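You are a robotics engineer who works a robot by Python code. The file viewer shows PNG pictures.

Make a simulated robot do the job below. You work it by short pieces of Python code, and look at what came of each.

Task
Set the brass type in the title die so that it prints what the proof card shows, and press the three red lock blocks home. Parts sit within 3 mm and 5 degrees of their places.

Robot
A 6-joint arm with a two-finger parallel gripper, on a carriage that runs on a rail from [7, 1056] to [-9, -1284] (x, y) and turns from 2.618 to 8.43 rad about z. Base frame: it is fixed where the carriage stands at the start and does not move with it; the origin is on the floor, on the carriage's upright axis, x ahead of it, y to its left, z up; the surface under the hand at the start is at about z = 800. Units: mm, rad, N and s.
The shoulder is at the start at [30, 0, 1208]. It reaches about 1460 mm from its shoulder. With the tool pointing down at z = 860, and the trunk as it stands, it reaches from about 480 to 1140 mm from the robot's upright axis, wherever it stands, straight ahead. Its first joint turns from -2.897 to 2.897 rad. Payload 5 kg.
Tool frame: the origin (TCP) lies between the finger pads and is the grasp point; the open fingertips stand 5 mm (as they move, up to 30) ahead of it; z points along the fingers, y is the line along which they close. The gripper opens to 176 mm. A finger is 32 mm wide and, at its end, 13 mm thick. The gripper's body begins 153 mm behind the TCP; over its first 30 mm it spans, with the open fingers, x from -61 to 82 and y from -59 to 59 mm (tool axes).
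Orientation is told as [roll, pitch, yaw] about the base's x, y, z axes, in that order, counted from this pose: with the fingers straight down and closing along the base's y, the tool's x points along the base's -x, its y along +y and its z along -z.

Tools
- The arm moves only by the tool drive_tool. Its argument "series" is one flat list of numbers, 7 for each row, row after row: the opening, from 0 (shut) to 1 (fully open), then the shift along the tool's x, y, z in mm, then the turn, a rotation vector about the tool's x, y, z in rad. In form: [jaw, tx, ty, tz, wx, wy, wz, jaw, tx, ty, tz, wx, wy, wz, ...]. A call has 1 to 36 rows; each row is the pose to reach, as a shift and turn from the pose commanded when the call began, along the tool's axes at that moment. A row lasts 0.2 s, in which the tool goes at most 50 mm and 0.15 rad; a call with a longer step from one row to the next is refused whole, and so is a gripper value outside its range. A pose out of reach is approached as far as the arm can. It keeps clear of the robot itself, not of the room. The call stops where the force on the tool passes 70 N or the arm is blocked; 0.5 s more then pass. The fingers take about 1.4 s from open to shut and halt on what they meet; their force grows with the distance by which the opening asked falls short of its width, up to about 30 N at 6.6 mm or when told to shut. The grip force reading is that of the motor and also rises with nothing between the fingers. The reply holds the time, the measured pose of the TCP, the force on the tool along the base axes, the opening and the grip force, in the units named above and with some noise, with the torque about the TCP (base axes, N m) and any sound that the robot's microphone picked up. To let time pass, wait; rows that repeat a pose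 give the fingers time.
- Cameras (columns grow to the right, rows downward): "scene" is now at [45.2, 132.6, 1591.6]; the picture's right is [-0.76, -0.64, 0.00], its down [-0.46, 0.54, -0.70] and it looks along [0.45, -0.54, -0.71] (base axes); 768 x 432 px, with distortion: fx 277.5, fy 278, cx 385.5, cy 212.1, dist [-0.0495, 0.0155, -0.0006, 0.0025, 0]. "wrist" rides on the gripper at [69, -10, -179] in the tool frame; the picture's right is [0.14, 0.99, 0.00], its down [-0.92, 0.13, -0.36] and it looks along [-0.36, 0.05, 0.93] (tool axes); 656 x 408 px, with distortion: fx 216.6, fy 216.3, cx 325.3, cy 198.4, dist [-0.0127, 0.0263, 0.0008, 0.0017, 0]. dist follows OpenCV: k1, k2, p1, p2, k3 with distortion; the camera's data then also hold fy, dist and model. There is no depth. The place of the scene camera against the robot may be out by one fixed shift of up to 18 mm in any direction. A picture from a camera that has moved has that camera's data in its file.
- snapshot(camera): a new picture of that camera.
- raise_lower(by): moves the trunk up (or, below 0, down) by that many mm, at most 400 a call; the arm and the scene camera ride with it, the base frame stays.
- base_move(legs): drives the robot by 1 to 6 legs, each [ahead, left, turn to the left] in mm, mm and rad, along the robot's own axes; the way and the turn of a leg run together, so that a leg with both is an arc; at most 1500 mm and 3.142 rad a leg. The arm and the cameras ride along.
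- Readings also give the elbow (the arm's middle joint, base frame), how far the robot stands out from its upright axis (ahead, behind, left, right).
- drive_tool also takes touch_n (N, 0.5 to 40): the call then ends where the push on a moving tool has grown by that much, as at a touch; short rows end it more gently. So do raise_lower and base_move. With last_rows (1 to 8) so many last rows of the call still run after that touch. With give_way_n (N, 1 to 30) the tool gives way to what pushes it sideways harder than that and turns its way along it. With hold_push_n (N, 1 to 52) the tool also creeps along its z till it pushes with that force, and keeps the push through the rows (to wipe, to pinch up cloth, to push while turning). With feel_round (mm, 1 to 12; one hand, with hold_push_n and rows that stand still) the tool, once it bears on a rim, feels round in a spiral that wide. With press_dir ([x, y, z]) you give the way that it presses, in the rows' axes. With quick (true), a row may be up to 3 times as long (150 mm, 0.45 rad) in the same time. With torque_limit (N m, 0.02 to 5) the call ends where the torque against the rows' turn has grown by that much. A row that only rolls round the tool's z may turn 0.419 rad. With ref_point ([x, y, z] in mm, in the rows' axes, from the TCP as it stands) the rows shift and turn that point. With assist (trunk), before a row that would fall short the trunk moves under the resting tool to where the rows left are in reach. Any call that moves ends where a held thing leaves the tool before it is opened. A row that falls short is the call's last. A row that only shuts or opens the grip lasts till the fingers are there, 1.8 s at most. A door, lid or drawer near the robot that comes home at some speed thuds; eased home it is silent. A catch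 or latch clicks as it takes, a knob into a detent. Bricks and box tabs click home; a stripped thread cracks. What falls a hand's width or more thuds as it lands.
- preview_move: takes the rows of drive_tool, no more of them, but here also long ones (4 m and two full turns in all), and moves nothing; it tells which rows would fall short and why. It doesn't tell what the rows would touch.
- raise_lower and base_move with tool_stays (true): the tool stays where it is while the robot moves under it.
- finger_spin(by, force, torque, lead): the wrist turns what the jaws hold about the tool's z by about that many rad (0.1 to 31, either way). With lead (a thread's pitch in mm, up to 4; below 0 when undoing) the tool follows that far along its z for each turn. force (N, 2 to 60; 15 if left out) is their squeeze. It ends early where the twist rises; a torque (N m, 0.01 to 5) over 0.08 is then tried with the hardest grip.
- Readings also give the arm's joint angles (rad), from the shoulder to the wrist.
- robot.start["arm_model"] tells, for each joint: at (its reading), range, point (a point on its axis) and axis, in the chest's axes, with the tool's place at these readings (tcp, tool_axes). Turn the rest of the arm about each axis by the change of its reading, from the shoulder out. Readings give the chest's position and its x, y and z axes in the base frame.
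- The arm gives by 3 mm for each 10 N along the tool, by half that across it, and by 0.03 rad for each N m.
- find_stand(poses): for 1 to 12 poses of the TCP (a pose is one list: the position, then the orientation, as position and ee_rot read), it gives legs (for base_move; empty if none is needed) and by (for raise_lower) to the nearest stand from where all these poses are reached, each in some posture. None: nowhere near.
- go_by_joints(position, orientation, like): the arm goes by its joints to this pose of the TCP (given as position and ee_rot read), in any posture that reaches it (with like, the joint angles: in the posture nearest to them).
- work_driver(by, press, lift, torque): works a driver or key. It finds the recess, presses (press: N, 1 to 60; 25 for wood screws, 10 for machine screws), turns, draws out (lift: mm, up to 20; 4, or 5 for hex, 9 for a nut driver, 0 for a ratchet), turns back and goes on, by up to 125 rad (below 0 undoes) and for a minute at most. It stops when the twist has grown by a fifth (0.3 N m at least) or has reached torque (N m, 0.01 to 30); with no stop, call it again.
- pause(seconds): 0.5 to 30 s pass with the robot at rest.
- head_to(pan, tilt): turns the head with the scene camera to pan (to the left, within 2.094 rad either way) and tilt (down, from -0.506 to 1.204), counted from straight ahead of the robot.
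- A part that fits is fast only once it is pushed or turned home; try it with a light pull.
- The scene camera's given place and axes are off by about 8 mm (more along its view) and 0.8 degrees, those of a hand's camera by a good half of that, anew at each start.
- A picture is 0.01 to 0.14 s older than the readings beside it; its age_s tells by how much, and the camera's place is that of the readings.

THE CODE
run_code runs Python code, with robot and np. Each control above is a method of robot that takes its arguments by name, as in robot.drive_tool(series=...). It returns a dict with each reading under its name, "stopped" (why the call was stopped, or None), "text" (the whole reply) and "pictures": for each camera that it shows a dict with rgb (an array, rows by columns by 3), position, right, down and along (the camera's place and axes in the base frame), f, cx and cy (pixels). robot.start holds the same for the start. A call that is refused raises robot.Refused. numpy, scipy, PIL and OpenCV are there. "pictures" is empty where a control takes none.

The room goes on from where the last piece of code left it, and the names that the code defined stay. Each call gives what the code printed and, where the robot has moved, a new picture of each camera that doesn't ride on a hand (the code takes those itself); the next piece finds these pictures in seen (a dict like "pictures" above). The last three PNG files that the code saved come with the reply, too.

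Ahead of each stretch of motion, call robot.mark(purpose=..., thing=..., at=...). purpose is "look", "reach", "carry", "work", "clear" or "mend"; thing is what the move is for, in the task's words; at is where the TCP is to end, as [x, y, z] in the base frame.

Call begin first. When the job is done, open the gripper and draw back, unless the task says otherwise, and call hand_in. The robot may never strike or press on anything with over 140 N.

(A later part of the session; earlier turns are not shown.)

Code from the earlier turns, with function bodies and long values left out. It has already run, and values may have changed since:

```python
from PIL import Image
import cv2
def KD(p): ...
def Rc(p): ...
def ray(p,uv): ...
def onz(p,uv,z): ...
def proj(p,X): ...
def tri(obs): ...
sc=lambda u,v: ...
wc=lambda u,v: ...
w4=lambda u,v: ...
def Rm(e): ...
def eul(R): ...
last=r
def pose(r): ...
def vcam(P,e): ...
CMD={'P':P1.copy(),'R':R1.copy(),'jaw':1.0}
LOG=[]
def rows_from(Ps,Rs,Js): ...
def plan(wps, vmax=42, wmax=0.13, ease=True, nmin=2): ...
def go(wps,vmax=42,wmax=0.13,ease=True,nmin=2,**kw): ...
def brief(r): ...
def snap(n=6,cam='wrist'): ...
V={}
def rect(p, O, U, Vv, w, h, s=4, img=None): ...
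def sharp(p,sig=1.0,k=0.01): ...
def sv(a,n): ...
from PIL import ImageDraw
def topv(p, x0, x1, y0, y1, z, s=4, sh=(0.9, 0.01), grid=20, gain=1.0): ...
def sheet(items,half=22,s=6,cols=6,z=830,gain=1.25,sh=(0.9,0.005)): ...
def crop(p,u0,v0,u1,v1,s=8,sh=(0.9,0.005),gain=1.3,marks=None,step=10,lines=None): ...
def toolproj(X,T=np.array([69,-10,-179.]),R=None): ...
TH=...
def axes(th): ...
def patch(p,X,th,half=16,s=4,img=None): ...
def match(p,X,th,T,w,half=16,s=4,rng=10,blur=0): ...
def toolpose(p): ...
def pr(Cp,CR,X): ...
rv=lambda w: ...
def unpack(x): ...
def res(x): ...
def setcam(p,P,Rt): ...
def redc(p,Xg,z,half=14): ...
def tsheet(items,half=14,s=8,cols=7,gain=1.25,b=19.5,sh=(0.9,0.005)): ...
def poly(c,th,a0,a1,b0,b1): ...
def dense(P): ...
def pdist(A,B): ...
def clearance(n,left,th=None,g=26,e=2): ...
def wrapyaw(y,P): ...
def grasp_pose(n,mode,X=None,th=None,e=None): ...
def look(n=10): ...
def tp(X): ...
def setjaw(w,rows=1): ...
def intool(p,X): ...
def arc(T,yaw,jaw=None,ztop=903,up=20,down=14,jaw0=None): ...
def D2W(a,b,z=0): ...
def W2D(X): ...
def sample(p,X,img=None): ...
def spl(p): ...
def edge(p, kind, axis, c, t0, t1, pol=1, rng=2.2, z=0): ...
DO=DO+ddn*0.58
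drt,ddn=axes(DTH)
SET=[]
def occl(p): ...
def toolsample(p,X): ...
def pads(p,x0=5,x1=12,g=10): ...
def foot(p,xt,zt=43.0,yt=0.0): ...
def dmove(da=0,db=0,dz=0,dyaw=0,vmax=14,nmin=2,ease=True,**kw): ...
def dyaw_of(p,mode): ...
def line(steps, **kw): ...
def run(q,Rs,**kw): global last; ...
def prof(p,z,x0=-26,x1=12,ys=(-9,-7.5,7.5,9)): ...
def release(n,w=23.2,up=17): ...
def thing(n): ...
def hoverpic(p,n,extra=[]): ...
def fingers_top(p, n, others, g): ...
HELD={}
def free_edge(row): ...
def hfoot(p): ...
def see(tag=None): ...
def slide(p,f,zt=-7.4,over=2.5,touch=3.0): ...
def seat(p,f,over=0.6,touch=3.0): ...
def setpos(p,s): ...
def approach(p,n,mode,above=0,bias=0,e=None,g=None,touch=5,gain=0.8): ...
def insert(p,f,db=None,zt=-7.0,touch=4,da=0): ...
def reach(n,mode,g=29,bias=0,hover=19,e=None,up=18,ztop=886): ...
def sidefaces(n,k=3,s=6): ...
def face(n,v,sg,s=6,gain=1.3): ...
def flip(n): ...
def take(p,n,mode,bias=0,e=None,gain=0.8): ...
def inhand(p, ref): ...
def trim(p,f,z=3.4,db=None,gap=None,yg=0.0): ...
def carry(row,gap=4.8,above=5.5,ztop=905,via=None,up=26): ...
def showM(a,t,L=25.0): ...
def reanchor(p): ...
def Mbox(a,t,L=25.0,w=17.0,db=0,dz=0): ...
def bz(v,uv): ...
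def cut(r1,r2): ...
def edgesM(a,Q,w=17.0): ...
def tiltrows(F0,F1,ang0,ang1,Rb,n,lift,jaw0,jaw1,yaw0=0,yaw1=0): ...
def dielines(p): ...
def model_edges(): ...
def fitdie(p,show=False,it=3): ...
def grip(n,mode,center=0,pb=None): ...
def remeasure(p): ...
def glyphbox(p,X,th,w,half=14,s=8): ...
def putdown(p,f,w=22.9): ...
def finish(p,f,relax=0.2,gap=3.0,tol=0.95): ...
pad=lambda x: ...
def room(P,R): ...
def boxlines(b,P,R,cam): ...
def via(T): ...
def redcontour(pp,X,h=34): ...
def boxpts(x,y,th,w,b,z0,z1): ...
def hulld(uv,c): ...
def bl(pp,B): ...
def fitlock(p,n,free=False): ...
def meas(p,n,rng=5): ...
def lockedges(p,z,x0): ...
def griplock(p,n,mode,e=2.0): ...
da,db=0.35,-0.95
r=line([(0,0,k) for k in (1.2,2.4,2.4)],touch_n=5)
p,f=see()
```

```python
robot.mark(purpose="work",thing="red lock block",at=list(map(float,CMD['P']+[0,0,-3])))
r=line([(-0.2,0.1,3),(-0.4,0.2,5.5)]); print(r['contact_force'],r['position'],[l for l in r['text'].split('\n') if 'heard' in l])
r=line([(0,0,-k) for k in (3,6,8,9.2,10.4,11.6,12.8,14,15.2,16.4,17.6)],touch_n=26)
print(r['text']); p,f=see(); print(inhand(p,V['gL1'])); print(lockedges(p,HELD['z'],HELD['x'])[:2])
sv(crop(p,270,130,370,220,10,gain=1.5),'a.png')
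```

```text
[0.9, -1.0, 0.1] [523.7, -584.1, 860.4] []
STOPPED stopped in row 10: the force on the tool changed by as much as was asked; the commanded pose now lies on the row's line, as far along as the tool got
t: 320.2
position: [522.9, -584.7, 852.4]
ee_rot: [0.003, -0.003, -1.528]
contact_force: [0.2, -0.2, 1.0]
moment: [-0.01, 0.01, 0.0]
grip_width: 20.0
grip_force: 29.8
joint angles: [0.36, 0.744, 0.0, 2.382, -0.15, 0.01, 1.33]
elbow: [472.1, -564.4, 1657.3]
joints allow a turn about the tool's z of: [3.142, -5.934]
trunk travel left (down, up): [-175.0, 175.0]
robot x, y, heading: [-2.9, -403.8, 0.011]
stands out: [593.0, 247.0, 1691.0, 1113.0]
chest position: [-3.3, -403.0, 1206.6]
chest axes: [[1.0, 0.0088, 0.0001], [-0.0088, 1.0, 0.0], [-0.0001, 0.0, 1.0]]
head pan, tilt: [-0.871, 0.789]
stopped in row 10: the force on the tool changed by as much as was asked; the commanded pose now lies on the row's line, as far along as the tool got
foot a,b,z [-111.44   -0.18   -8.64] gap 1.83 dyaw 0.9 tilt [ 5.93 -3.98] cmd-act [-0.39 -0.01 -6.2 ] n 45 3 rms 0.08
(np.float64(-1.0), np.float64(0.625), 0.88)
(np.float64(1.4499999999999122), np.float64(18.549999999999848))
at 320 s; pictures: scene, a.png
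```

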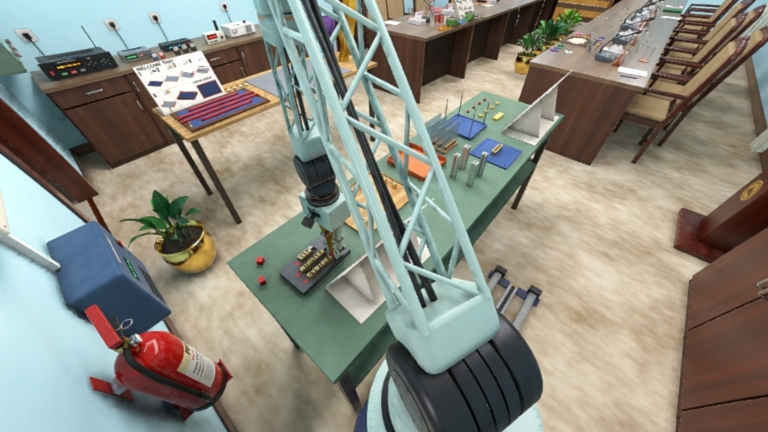

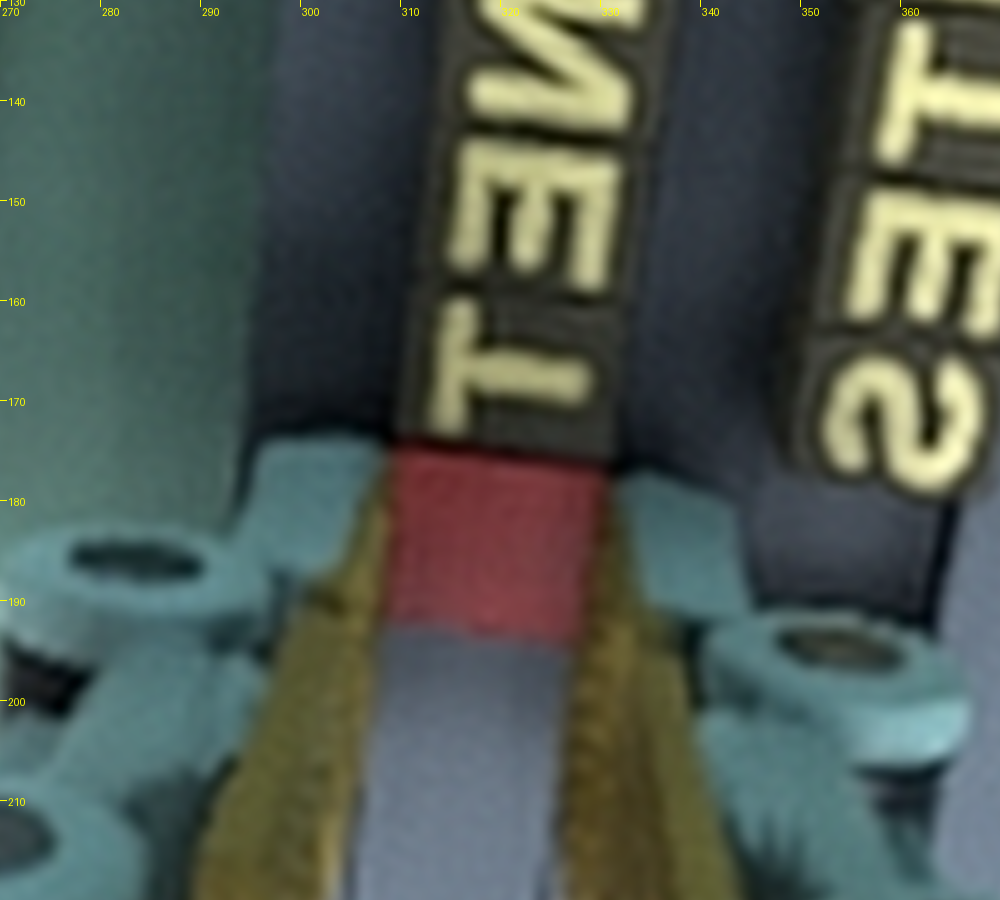

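```python
CMD['P']=p['P'].copy()
def heard(r): return [l for l in r['text'].split('\n') if 'heard' in l]
robot.mark(purpose="work",thing="red lock block",at=list(map(float,CMD['P']+[0,0,0.9])))
r=line([(0,0,k) for k in (0.45,0.9,0.9,0.9)],touch_n=2.5)
print(r['text']); p,f=see()
```

```text
t: 321.2
position: [521.8, -584.2, 855.9]
ee_rot: [0.005, -0.003, -1.528]
contact_force: [0.1, 0.8, 0.1]
mean force: [-0.14, -0.29, 0.48]
moment: [0.01, -0.05, 0.0]
grip_width: 20.0
grip_force: 29.4
joint angles: [0.36, 0.742, 0.0, 2.382, -0.148, 0.01, 1.328]
elbow: [470.1, -565.3, 1657.0]
joints allow a turn about the tool's z of: [3.142, -5.934]
trunk travel left (down, up): [-175.0, 175.0]
robot x, y, heading: [-2.9, -403.8, 0.011]
stands out: [593.0, 247.0, 1691.0, 1113.0]
chest position: [-3.3, -403.0, 1206.7]
chest axes: [[1.0, 0.0088, 0.0001], [-0.0088, 1.0, 0.0], [-0.0001, 0.0, 1.0]]
head pan, tilt: [-0.871, 0.789]
foot a,b,z [-111.56   -0.16   -7.35] gap 1.95 dyaw 1.0 tilt [ 5.83 -2.8 ] cmd-act [ 0.17 -0.02 -0.38] n 45 3 rms 0.08
at 321 s; pictures: scene
```

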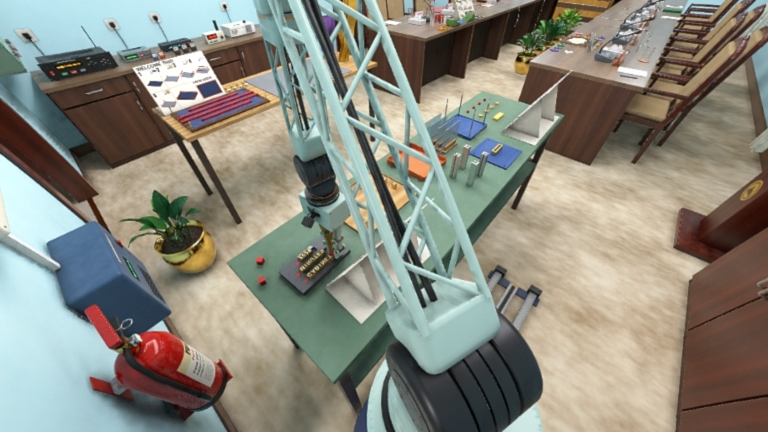

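```python
CMD['P']=p['P'].copy()
robot.mark(purpose="work",thing="red lock block",at=list(map(float,CMD['P']+[0,0,-1.3])))
r=line([(0,0,3),(0,0,9),(0,0,17),(0,0,25),(0,0,30),(0,0,28),(0,0,22),(0,0,16),(0,0,12.5),(0,0,11)],touch_n=5); print(r['contact_force'],r['position'],heard(r))
p,f=see(); print(inhand(p,V['gL1'])); print(lockedges(p,HELD['z'],HELD['x'])[:2])
sv(crop(p,270,130,370,220,10,gain=1.5),'a.png')
```

```text
[-0.7, -0.7, -0.1] [522.3, -586.3, 862.8] []
foot a,b,z [-112.34   -0.32    3.15] gap 2.73 dyaw 1.7 tilt [-0.96  1.73] cmd-act [ 0.98 -0.12  0.54] n 46 2 rms 0.07
(np.float64(-0.5), np.float64(0.0), 0.93)
(np.float64(1.549999999999912), np.float64(19.14999999999985))
at 324 s; pictures: scene, a.png
```

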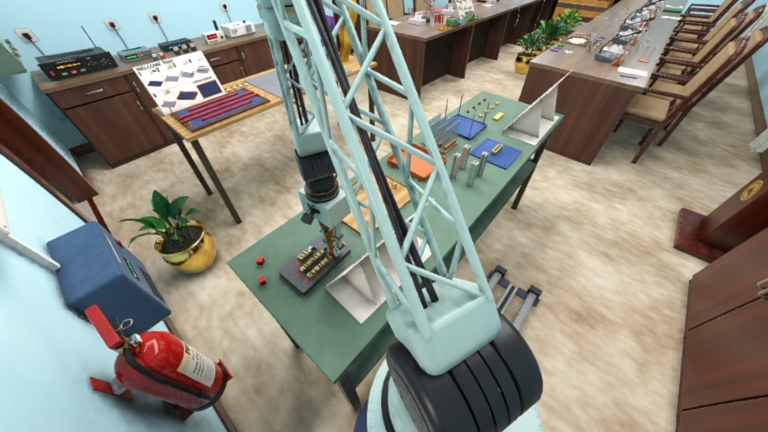

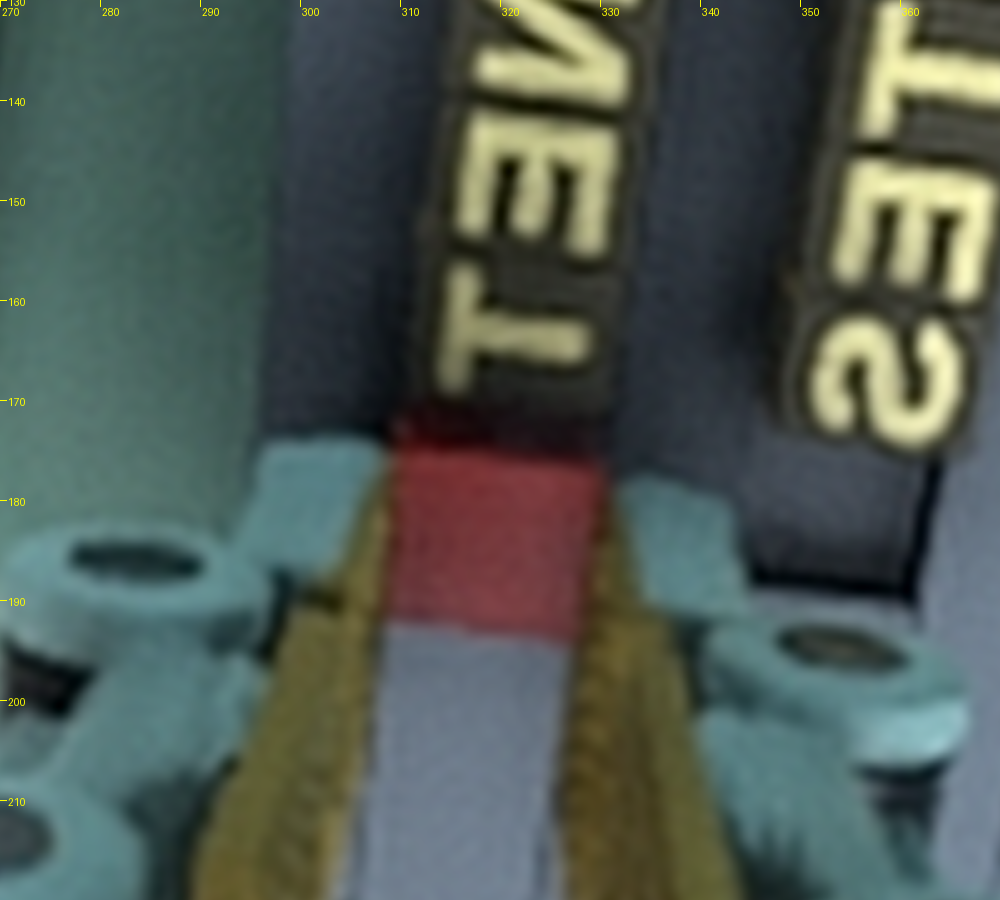

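```python
da,db=1.0,0.2
r=line([(da,db,0),(da,db,-1.6),(da,db,-3.6),(da,db,-6.6),(da,db,-9.4)],touch_n=4); print(r['contact_force'],r['position'],heard(r)); p,f=see()
assert not r['stopped']
r=line([(0,0,-k) for k in (1.5,3,4.5,6,7.5,9,10.5)],touch_n=18)
print(r['text']); p,f=see(); CMD['P']=p['P'].copy(); print(inhand(p,V['gL1'])); print(lockedges(p,HELD['z'],HELD['x'])[:2])
sv(crop(p,270,130,370,220,10,gain=1.5),'a.png')
```

```text
[0.0, 0.4, -0.7] [522.9, -583.2, 855.7] []
foot a,b,z [-111.25    0.27   -5.91] gap 1.64 dyaw 1.3 tilt [0.89 1.46] cmd-act [ 0.87 -0.43  0.2 ] n 46 3 rms 0.09
STOPPED stopped in row 7: the force on the tool changed by as much as was asked; the commanded pose now lies on the row's line, as far along as the tool got
t: 327.0
position: [522.3, -584.1, 853.4]
ee_rot: [0.0, 0.001, -1.53]
contact_force: [-0.9, -3.0, 0.3]
moment: [-0.13, -0.01, -0.02]
grip_width: 20.0
grip_force: 29.5
joint angles: [0.361, 0.744, 0.0, 2.379, 0.084, 0.019, 1.094]
elbow: [471.9, -568.5, 1653.3]
joints allow a turn about the tool's z of: [3.142, -5.934]
trunk travel left (down, up): [-175.0, 175.0]
robot x, y, heading: [-2.9, -403.8, 0.011]
stands out: [594.0, 247.0, 1691.0, 1112.0]
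chest position: [-3.4, -403.1, 1206.6]
chest axes: [[1.0, 0.0088, 0.0002], [-0.0088, 1.0, 0.0001], [-0.0002, -0.0001, 1.0]]
head pan, tilt: [-0.871, 0.789]
heard: snap
stopped in row 7: the force on the tool changed by as much as was asked; the commanded pose now lies on the row's line, as far along as the tool got
foot a,b,z [-111.41    0.01   -8.4 ] gap 1.80 dyaw 0.8 tilt [0.77 2.13] cmd-act [ 1.06 -0.19 -4.8 ] n 45 3 rms 0.08
(np.float64(-0.75), np.float64(0.75), 0.89)
(np.float64(1.4499999999999122), np.float64(18.64999999999985))
at 327 s; pictures: scene, a.png
```

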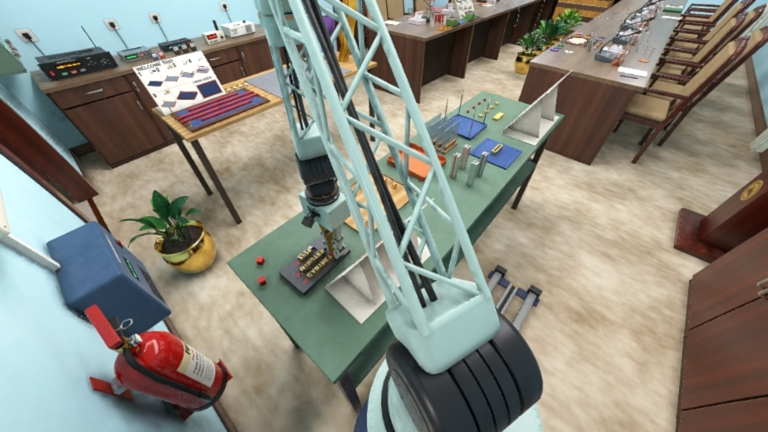

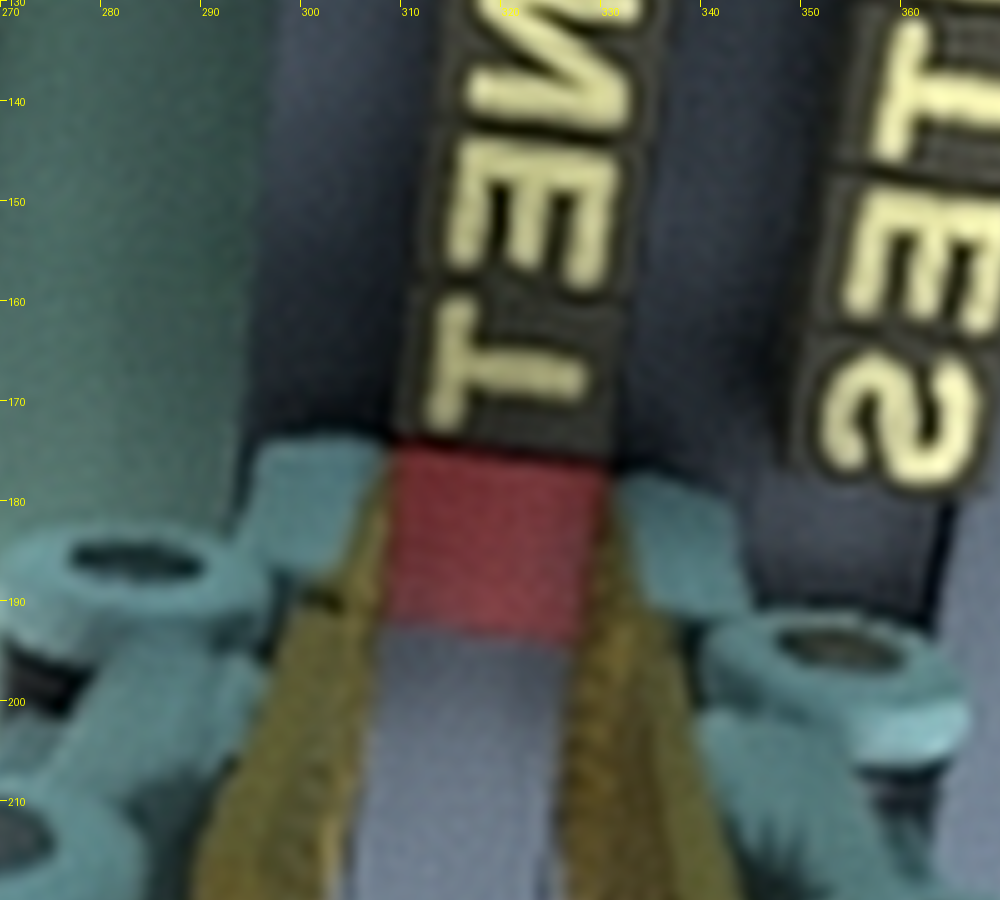

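```python
robot.mark(purpose="work",thing="red lock block",at=list(map(float,CMD['P']+[0,0,0.5])))
r=line([(0,0,k) for k in (0.3,0.55,0.55,0.55,0.55)],touch_n=2.0)
print(r['text']); p,f=see()
```

```text
t: 328.2
position: [522.3, -584.1, 853.4]
ee_rot: [0.0, 0.001, -1.53]
contact_force: [-1.4, -4.0, 0.6]
mean force: [-1.64, -3.74, 1.75]
moment: [-0.08, 0.02, -0.02]
grip_width: 20.0
grip_force: 30.1
joint angles: [0.361, 0.744, 0.0, 2.379, 0.082, 0.019, 1.096]
elbow: [471.9, -568.5, 1653.3]
joints allow a turn about the tool's z of: [3.142, -5.934]
trunk travel left (down, up): [-175.0, 175.0]
robot x, y, heading: [-2.9, -403.8, 0.011]
stands out: [594.0, 247.0, 1691.0, 1113.0]
chest position: [-3.3, -403.1, 1206.7]
chest axes: [[1.0, 0.0087, 0.0001], [-0.0087, 1.0, 0.0001], [-0.0001, -0.0001, 1.0]]
head pan, tilt: [-0.871, 0.789]
foot a,b,z [-111.44    0.     -8.33] gap 1.83 dyaw 0.8 tilt [0.37 2.07] cmd-act [ 0.03 -0.01  0.48] n 45 3 rms 0.10
at 328 s; pictures: scene
```

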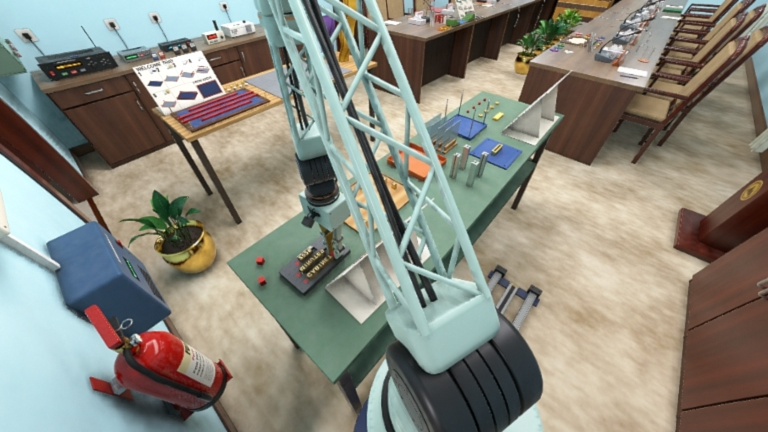

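```python
r=line([(-0.25,-0.1,0.4)]+[(-0.5,-0.2,0.8)]*4)
print(r['mean force'] if 'mean force' in r else r['text'],r['position'],heard(r)); p,f=see()
```

```text
[-0.71, -4.15, -1.42] [522.3, -584.1, 853.4] []
foot a,b,z [-111.44   -0.03   -8.24] gap 1.83 dyaw 0.9 tilt [0.42 2.01] cmd-act [-0.47 -0.17  1.19] n 45 3 rms 0.08
at 329 s; pictures: scene
```

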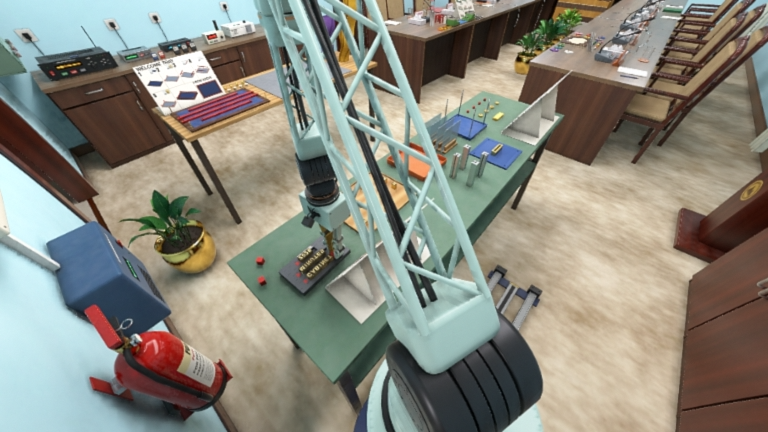

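```python
r=release('L1',23.4); print(r['contact_force'],r['grip_width'],heard(r))
p=look(14); fitdie(p); print('cmd-act',W2D(CMD['P'])-W2D(p['P'])); CMD['P']=p['P'].copy(); V['rL1']=p
SET.append(dict(n='L1',row=1,a=-111.6,w=17.8))
p=reach('L2',-1,g=30,hover=18,e=2.0,up=20,ztop=882); print(heard(last))
sv(cv2.resize(p['rgb'],None,fx=2,fy=2,interpolation=cv2.INTER_CUBIC),'a.png')
sv(crop(p,270,130,370,220,10,gain=1.5),'b.png')
print(fitlock(p,'L2'),TH['L2'])
```

```text
[0.1, 0.2, -0.8] 23.2 []
cmd-act [-0.33 -0.24  1.34]
{'t': 332.6, 'position': [706.0, -404.3, 862.6], 'ee_rot': [-0.003, 0.0, -0.956], 'contact_force': [0.2, -0.4, 0.1], 'grip_width': 30.2, 'grip_force': 0.1, 'stopped': None} [0.009, 0.796, 0.0, 2.042, -0.012, 0.305, 0.965]
seen L2 [-0.03  0.12] 0.66 in tool [ 7.79 -0.96 41.02] yaw err 0.15 cmd-act [ 0.84 -0.59 -1.63]
[]
(array([ 700.92, -399.62,   36.69,    0.18]), 0.3436121200418287) 35.45307899189154
at 333 s; pictures: scene, a.png, b.png
```

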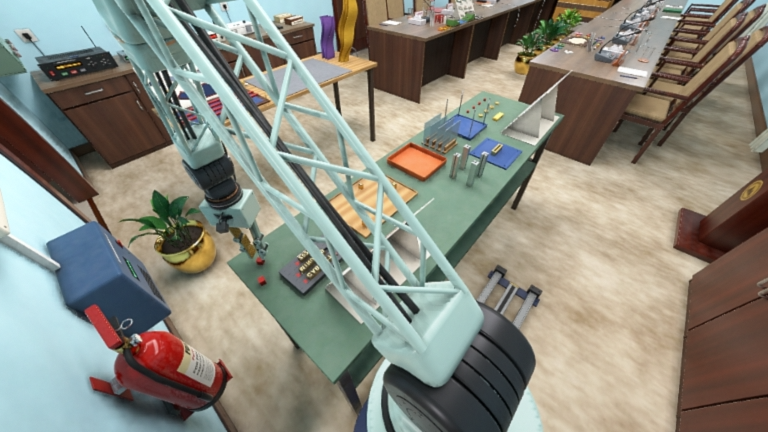

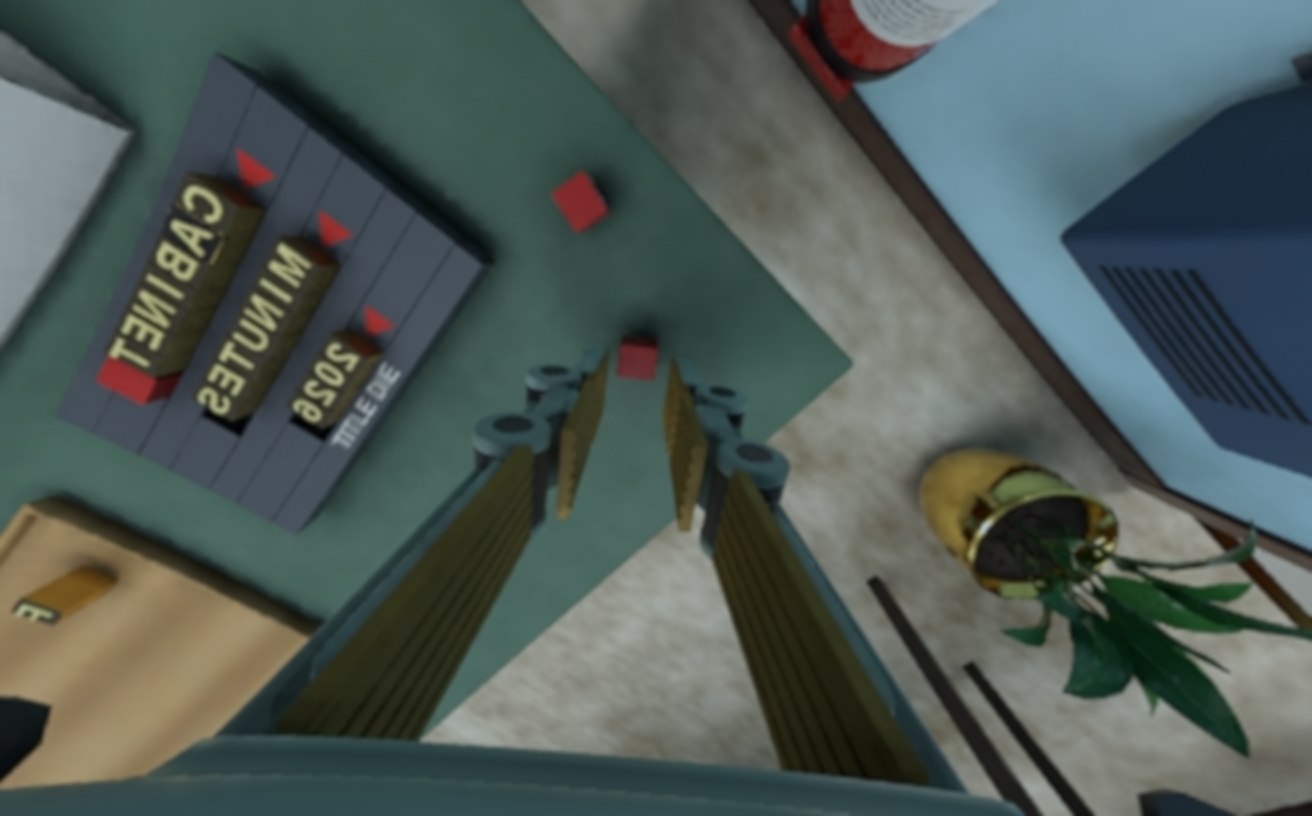

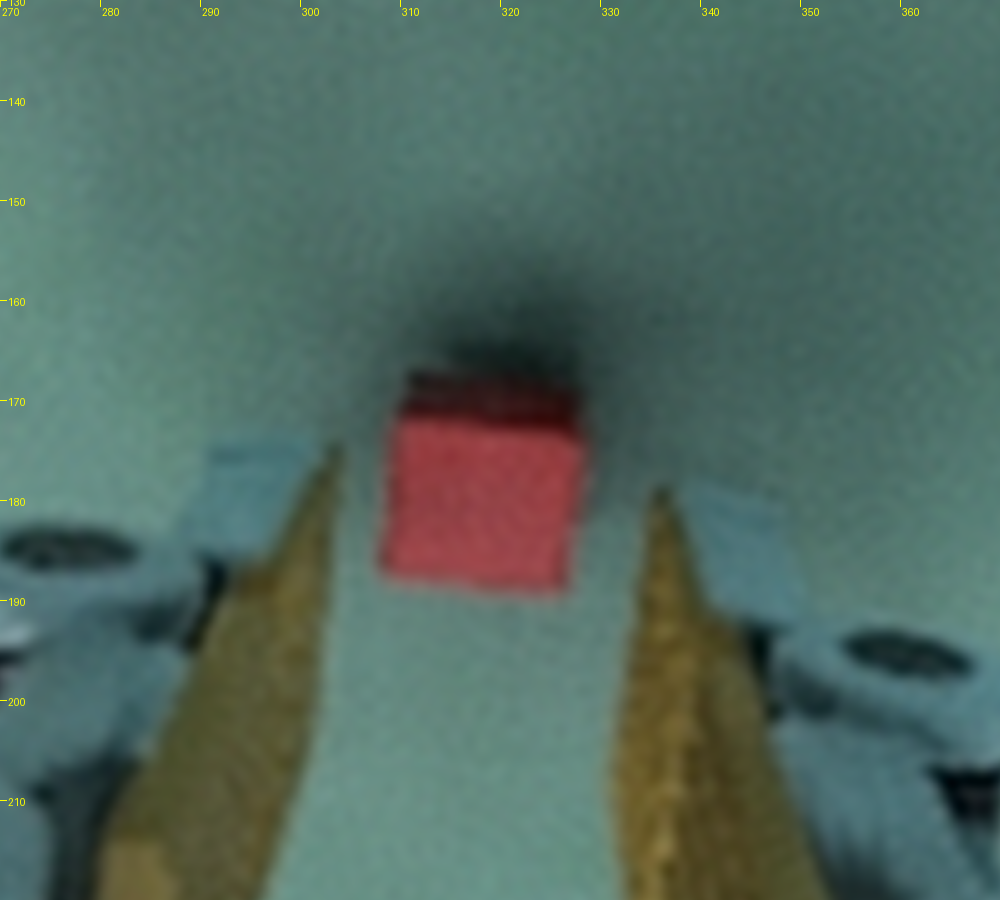

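```python
TH['L2']=36.4
p,r=griplock(p,'L2',-1,e=2.0); print(HELD)
sv(crop(p,270,130,370,220,10,gain=1.5),'b.png')
assert 19<r['grip_width']<21 and 8<HELD['x']<12.5
p,f=carry(2,gap=2.6,above=6.5,ztop=893,up=26)
print(inhand(p,V['gL2']),lockedges(p,HELD['z'],HELD['x'])[:2])
for s in SET[11:18]: print(s['n'],round(s['a'],2),np.round(setpos(p,s),2))
sv(crop(p,250,90,390,230,7,gain=1.5),'a.png')
```

```text
{'t': 334.1, 'position': [706.2, -406.8, 843.7], 'ee_rot': [0.0, -0.002, -0.941], 'contact_force': [-0.6, -0.3, -1.2], 'grip_width': 30.2, 'grip_force': 0.1, 'stopped': None} [0.014, 0.824, 0.0, 2.04, -0.007, 0.278, 0.942]
in tool [ 9.98 -0.56 22.  ] 0.7265377063721001
{'t': 335.1, 'position': [706.0, -406.8, 843.7], 'ee_rot': [0.0, -0.002, -0.941], 'contact_force': [-0.6, 0.2, -1.0], 'grip_width': 20.2, 'grip_force': 29.6, 'stopped': None} [0.014, 0.824, 0.0, 2.04, -0.007, 0.278, 0.944]
z [22.03 22.03 22.4  20.61] edges 1.5999999999999694 18.899999999999906
{'n': 'L2', 'mode': -1, 'x': np.float64(10.249999999999938), 'z': np.float64(21.76804088339702), 'w': 17.8, 'row': 1, 'edge': np.float64(-100.71104536207807)}
{'t': 337.3, 'position': [557.7, -582.7, 869.2], 'ee_rot': [0.001, -0.001, -1.523], 'contact_force': [0.3, 0.1, 0.2], 'grip_width': 20.2, 'grip_force': 29.3, 'stopped': None} [0.333, 0.724, 0.0, 2.307, 0.007, 0.112, 1.194]
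foot a,b,z [-110.48    0.04    7.75] gap 0.68 dyaw -2.5 tilt [-0.83  0.72] cmd-act [-1.09  0.2  -1.24] n 39 2 rms 0.08
(np.float64(2.0), np.float64(-0.125), 0.93) (np.float64(1.6499999999999115), np.float64(18.949999999999847))
Tb -65.04 [-64.99  -0.47   0.97]
Eb -79.3 [-78.88  -0.32   0.96]
S -93.8 [-92.94  -0.31   0.91]
2b -32.35 [-32.03  -0.23   0.91]
0 -45.1 [-44.38  -0.55   0.93]
2a -56.82 [-56.62  -0.24   0.91]
6 -69.5 [-69.31  -0.26   0.95]
at 337 s; pictures: scene, b.png, a.png
```

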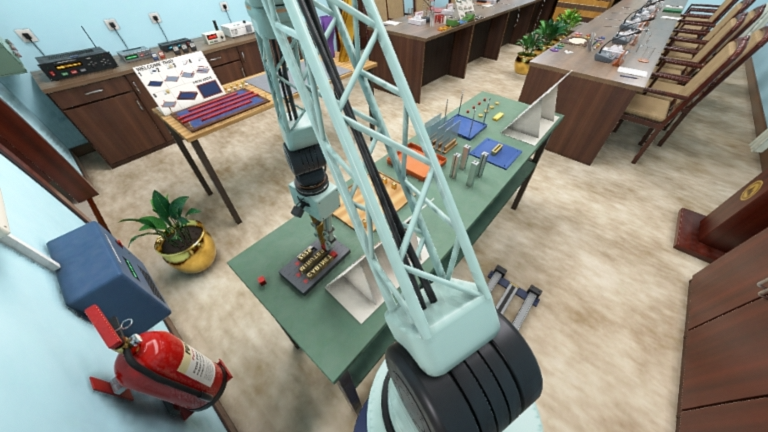

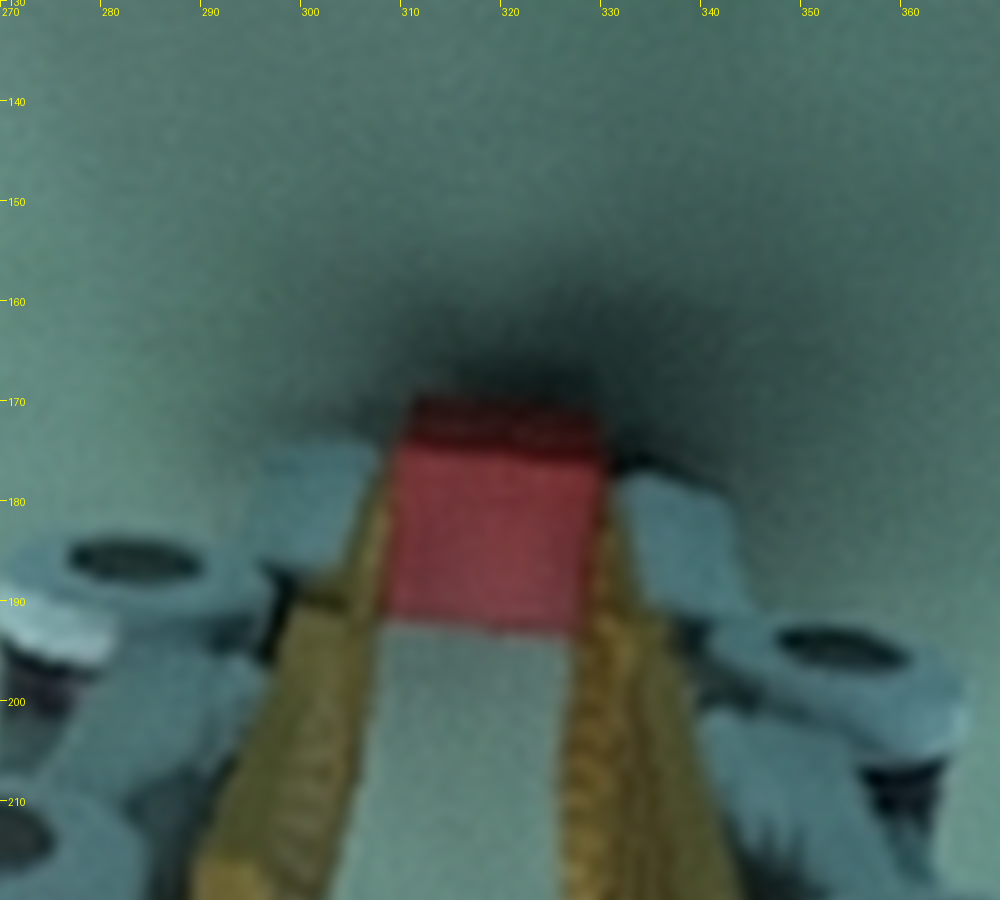

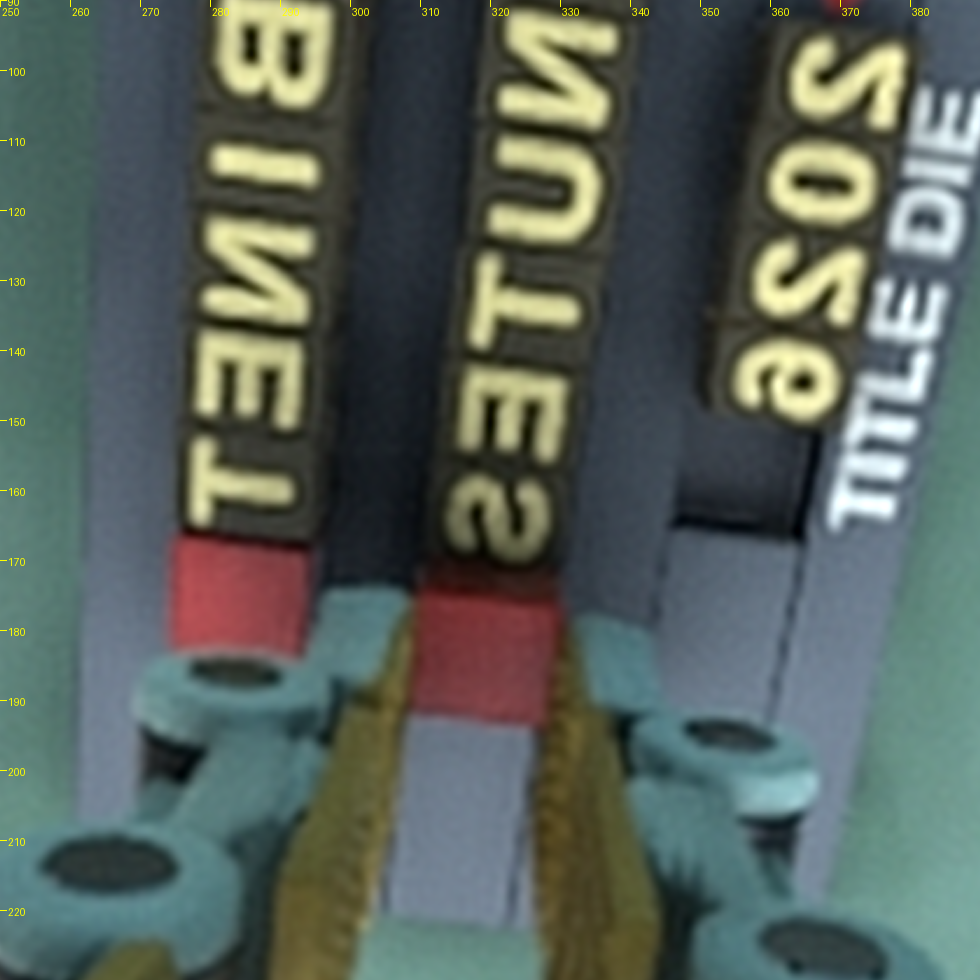

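```python
da,db=-0.6,0.0
r=line([(da,db,-2.2),(da,db,-4.6),(da,db,-6.4),(da,db,-8.4),(da,db,-11.2),(da,db,-13.6)],touch_n=4); print(r['contact_force'],r['position'],heard(r)); p,f=see()
assert not r['stopped']
def presshome(touch=18):
    robot.mark(purpose="work",thing="red lock block",at=list(map(float,CMD['P']+[0,0,-3])))
    r=line([(0,0,-k) for k in (1.5,3,4.5,6,7.5,9,10.5,12)],touch_n=touch)
    print(r['contact_force'],r['position'],heard(r)); p,f=see(); CMD['P']=p['P'].copy(); print(lockedges(p,HELD['z'],HELD['x'])[:2]); return p,f,r
p,f,r=presshome()
sv(crop(p,270,130,370,220,10,gain=1.5),'a.png')
```

```text
STOPPED stopped in row 5: the force on the tool changed by as much as was asked; the commanded pose now lies on the row's line, as far along as the tool got
[-1.8, -0.9, 0.4] [558.5, -584.3, 863.6] []
foot a,b,z [-111.5     0.75    1.53] gap 1.70 dyaw -2.8 tilt [-0.74  1.56] cmd-act [-0.63 -0.51 -0.61] n 38 2 rms 0.08
Traceback (most recent call last):
  File "code134", line 3, in <module>
    assert not r['stopped']
           ^^^^^^^^^^^^^^^^
AssertionError
at 339 s; pictures: scene
```

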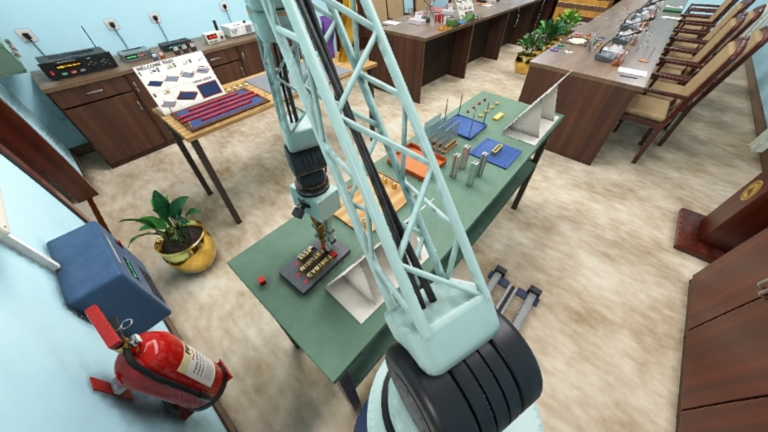

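```python
CMD['P']=p['P'].copy()
da,db=0.25,-0.8
r=line([(0,0,1.0),(da,db,1.2),(da,db,0.2),(da,db,-1.6),(da,db,-4.2),(da,db,-7.2)],touch_n=4); print(r['contact_force'],r['position'],heard(r)); p,f=see()
def presshome(touch=18):
    robot.mark(purpose="work",thing="red lock block",at=list(map(float,CMD['P']+[0,0,-3])))
    r=line([(0,0,-k) for k in (1.5,3,4.5,6,7.5,9,10.5,12)],touch_n=touch)
    print(r['contact_force'],r['position'],heard(r)); p,f=see(); CMD['P']=p['P'].copy(); print(lockedges(p,HELD['z'],HELD['x'])[:2]); return p,f,r
if not r['stopped']:
    p,f,r=presshome()
sv(crop(p,270,130,370,220,10,gain=1.5),'a.png')
```

```text
[-0.2, 0.4, -0.5] [558.4, -582.6, 857.2] []
foot a,b,z [-111.21    0.04   -5.71] gap 1.41 dyaw -2.5 tilt [-0.27  1.55] cmd-act [-0.04 -0.07  0.04] n 38 3 rms 0.07
STOPPED stopped in row 8: the force on the tool changed by as much as was asked; the commanded pose now lies on the row's line, as far along as the tool got
[-0.1, -0.1, 0.1] [557.8, -582.5, 853.6] []
foot a,b,z [-110.99   -0.17   -8.71] gap 1.19 dyaw -2.9 tilt [-2.06  1.92] cmd-act [-0.25  0.07 -5.95] n 36 3 rms 0.07
(np.float64(1.3499999999999126), np.float64(18.74999999999985))
at 343 s; pictures: scene, a.png
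```

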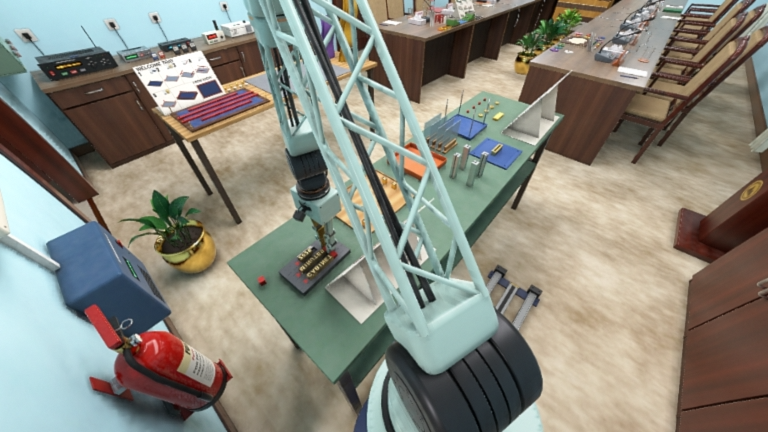

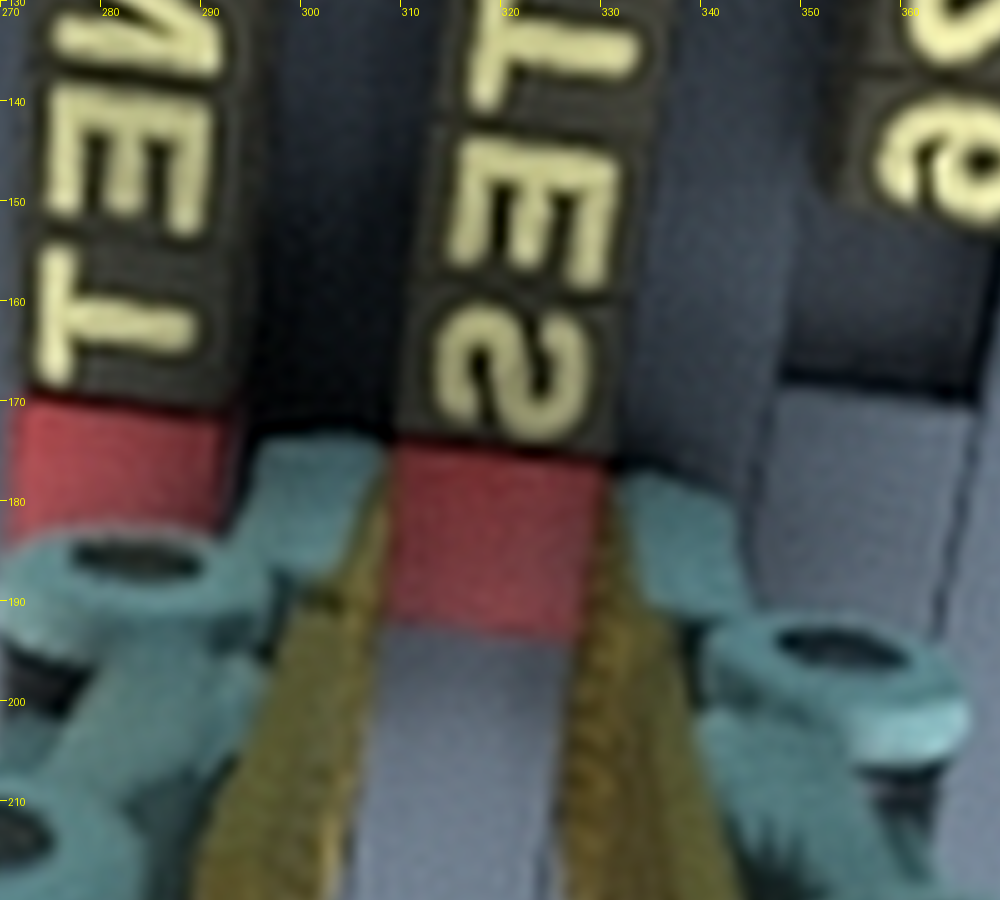

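```python
robot.mark(purpose="work",thing="red lock block",at=list(map(float,CMD['P']-0.7*drt)))
r=line([(-0.45,0.05,0.1),(-0.75,0.1,-0.3)]+[(-0.75,0.1,-k) for k in (1.5,3,4.5,6,7.5,9,10.5,12,13.5)],touch_n=26)
print(r['text']); p,f=see(); CMD['P']=p['P'].copy(); print(lockedges(p,HELD['z'],HELD['x'])[:2])
sv(crop(p,270,130,370,220,10,gain=1.5),'a.png')
```

```text
STOPPED stopped in row 9: the force on the tool changed by as much as was asked; the commanded pose now lies on the row's line, as far along as the tool got
t: 344.9
position: [557.6, -583.0, 853.3]
ee_rot: [0.002, 0.001, -1.523]
contact_force: [0.7, -0.1, -0.4]
moment: [0.0, -0.03, -0.01]
grip_width: 20.2
grip_force: 29.6
joint angles: [0.337, 0.754, 0.0, 2.307, 0.021, 0.08, 1.176]
elbow: [477.7, -557.8, 1653.6]
joints allow a turn about the tool's z of: [1.92, -4.363]
trunk travel left (down, up): [-175.0, 175.0]
robot x, y, heading: [-2.9, -403.8, 0.011]
stands out: [619.0, 247.0, 1691.0, 1112.0]
chest position: [-3.4, -403.1, 1206.6]
chest axes: [[1.0, 0.0087, 0.0002], [-0.0087, 1.0, 0.0], [-0.0002, 0.0, 1.0]]
head pan, tilt: [-0.871, 0.789]
stopped in row 9: the force on the tool changed by as much as was asked; the commanded pose now lies on the row's line, as far along as the tool got
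foot a,b,z [-111.39   -0.41   -8.87] gap 1.59 dyaw -3.6 tilt [1.88 0.48] cmd-act [-0.41  0.5  -7.36] n 37 3 rms 0.07
(np.float64(1.3499999999999126), np.float64(18.74999999999985))
at 345 s; pictures: scene, a.png
```

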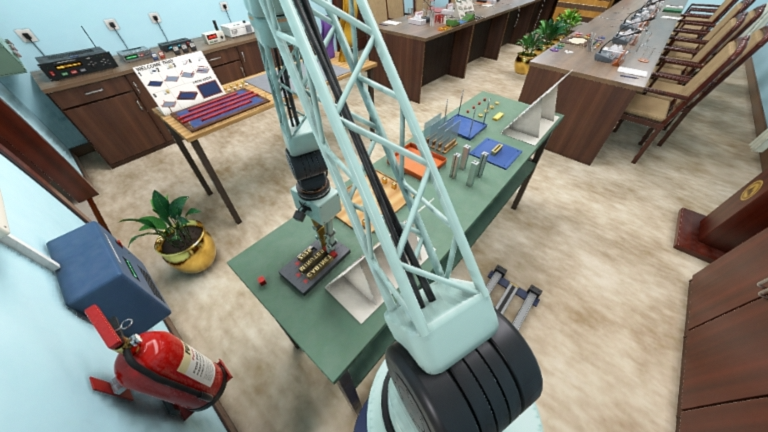

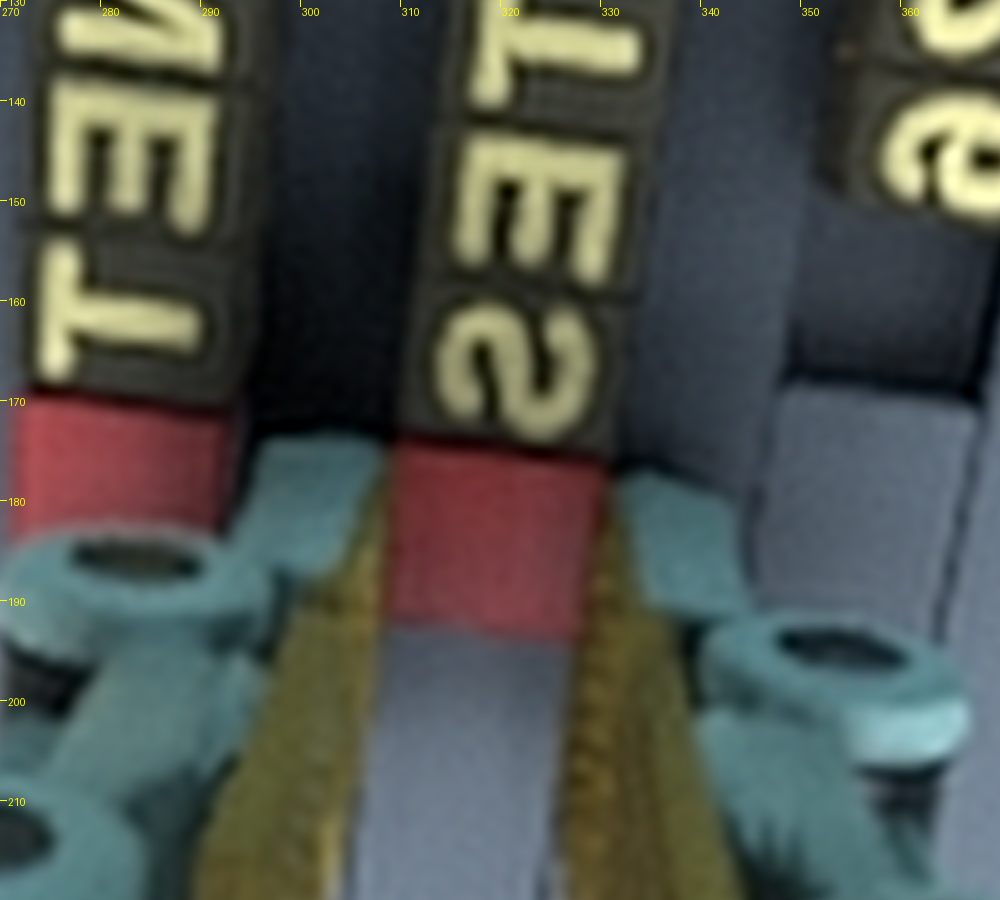

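```python
for i,t in enumerate(LOG):
    if 'heard' in t: print(i,len(LOG),t.split('\n')[0],[l for l in t.split('\n') if 'heard' in l])
p=look(24); fitdie(p); V['L2a']=p
def dview(p,a0,a1,b0,b1,z,s=10,gain=1.6,sh=(0.9,0.01)):
    key=('sh',sh)
    if key not in p: p[key]=sharp(p,*sh)
    aa,bb=np.meshgrid(a0+np.arange(int((a1-a0)*s))/s,b0+np.arange(int((b1-b0)*s))/s)
    X=DO[None,None,:]*0+D2W(0,0,z)+aa[...,None]*drt+bb[...,None]*ddn if len(np.atleast_1d(DO))==3 else D2W(0,0,z)+aa[...,None]*drt+bb[...,None]*ddn
    uv=proj(p,X.reshape(-1,3)).reshape(aa.shape+(2,)).astype(np.float32)
    I=cv2.remap(p[key].astype(np.float32),uv[...,0],uv[...,1],cv2.INTER_CUBIC)
    im=Image.fromarray(np.clip(I*gain,0,255).astype(np.uint8)); d=ImageDraw.Draw(im)
    for a in np.arange(np.ceil(a0/5)*5,a1,5): d.line([((a-a0)*s,0),((a-a0)*s,8)],fill='yellow'); d.text(((a-a0)*s+2,8),'%d'%a,fill='yellow')
    for b in np.arange(np.ceil(b0/10)*10,b1,10): d.line([(0,(b-b0)*s),(8,(b-b0)*s)],fill='yellow'); d.text((10,(b-b0)*s-4),'%d'%b,fill='yellow')
    return im,I
im,I=dview(p,-135,-55,-20,90,11.7,9); sv(im,'a.png')
im,I=dview(p,-135,10,-20,90,14,8); sv(im,'b.png')
for s in SET[:18]: print(s['n'],round(s['a'],2),np.round(setpos(p,s),2))
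```

```text
185 204 t: 316.1 ['heard: snap']
186 204 t: 316.9 ['heard: pop']
192 204 t: 327.0 ['heard: snap']
C -7.96 [-7.1  -0.05  0.97]
A -24.26 [-23.02  -0.19   0.95]
B -38.61 [-38.35  -0.16   0.96]
Ia -52.01 [-51.76  -0.07   0.99]
Nb -65.76 [-64.94  -0.21   0.97]
Ea -79.55 [-79.33  -0.22   0.95]
Ta -93.81 [-93.85  -0.41   0.96]
M -8.13 [-8.15 -0.04  0.88]
Ib -22.18 [-22.34  -0.09   0.98]
Na -36.17 [-35.56  -0.39   0.97]
U -50.41 [-50.21   0.08   0.96]
Tb -65.04 [-64.96  -0.47   0.96]
Eb -79.3 [-78.79  -0.37   0.95]
S -93.8 [-93.31  -0.31   0.98]
2b -32.35 [-31.94  -0.29   0.89]
0 -45.1 [-44.28  -0.68   0.92]
2a -56.82 [-56.58  -0.31   0.89]
6 -69.5 [-69.26  -0.36   0.93]
at 345 s; pictures: a.png, b.png
```

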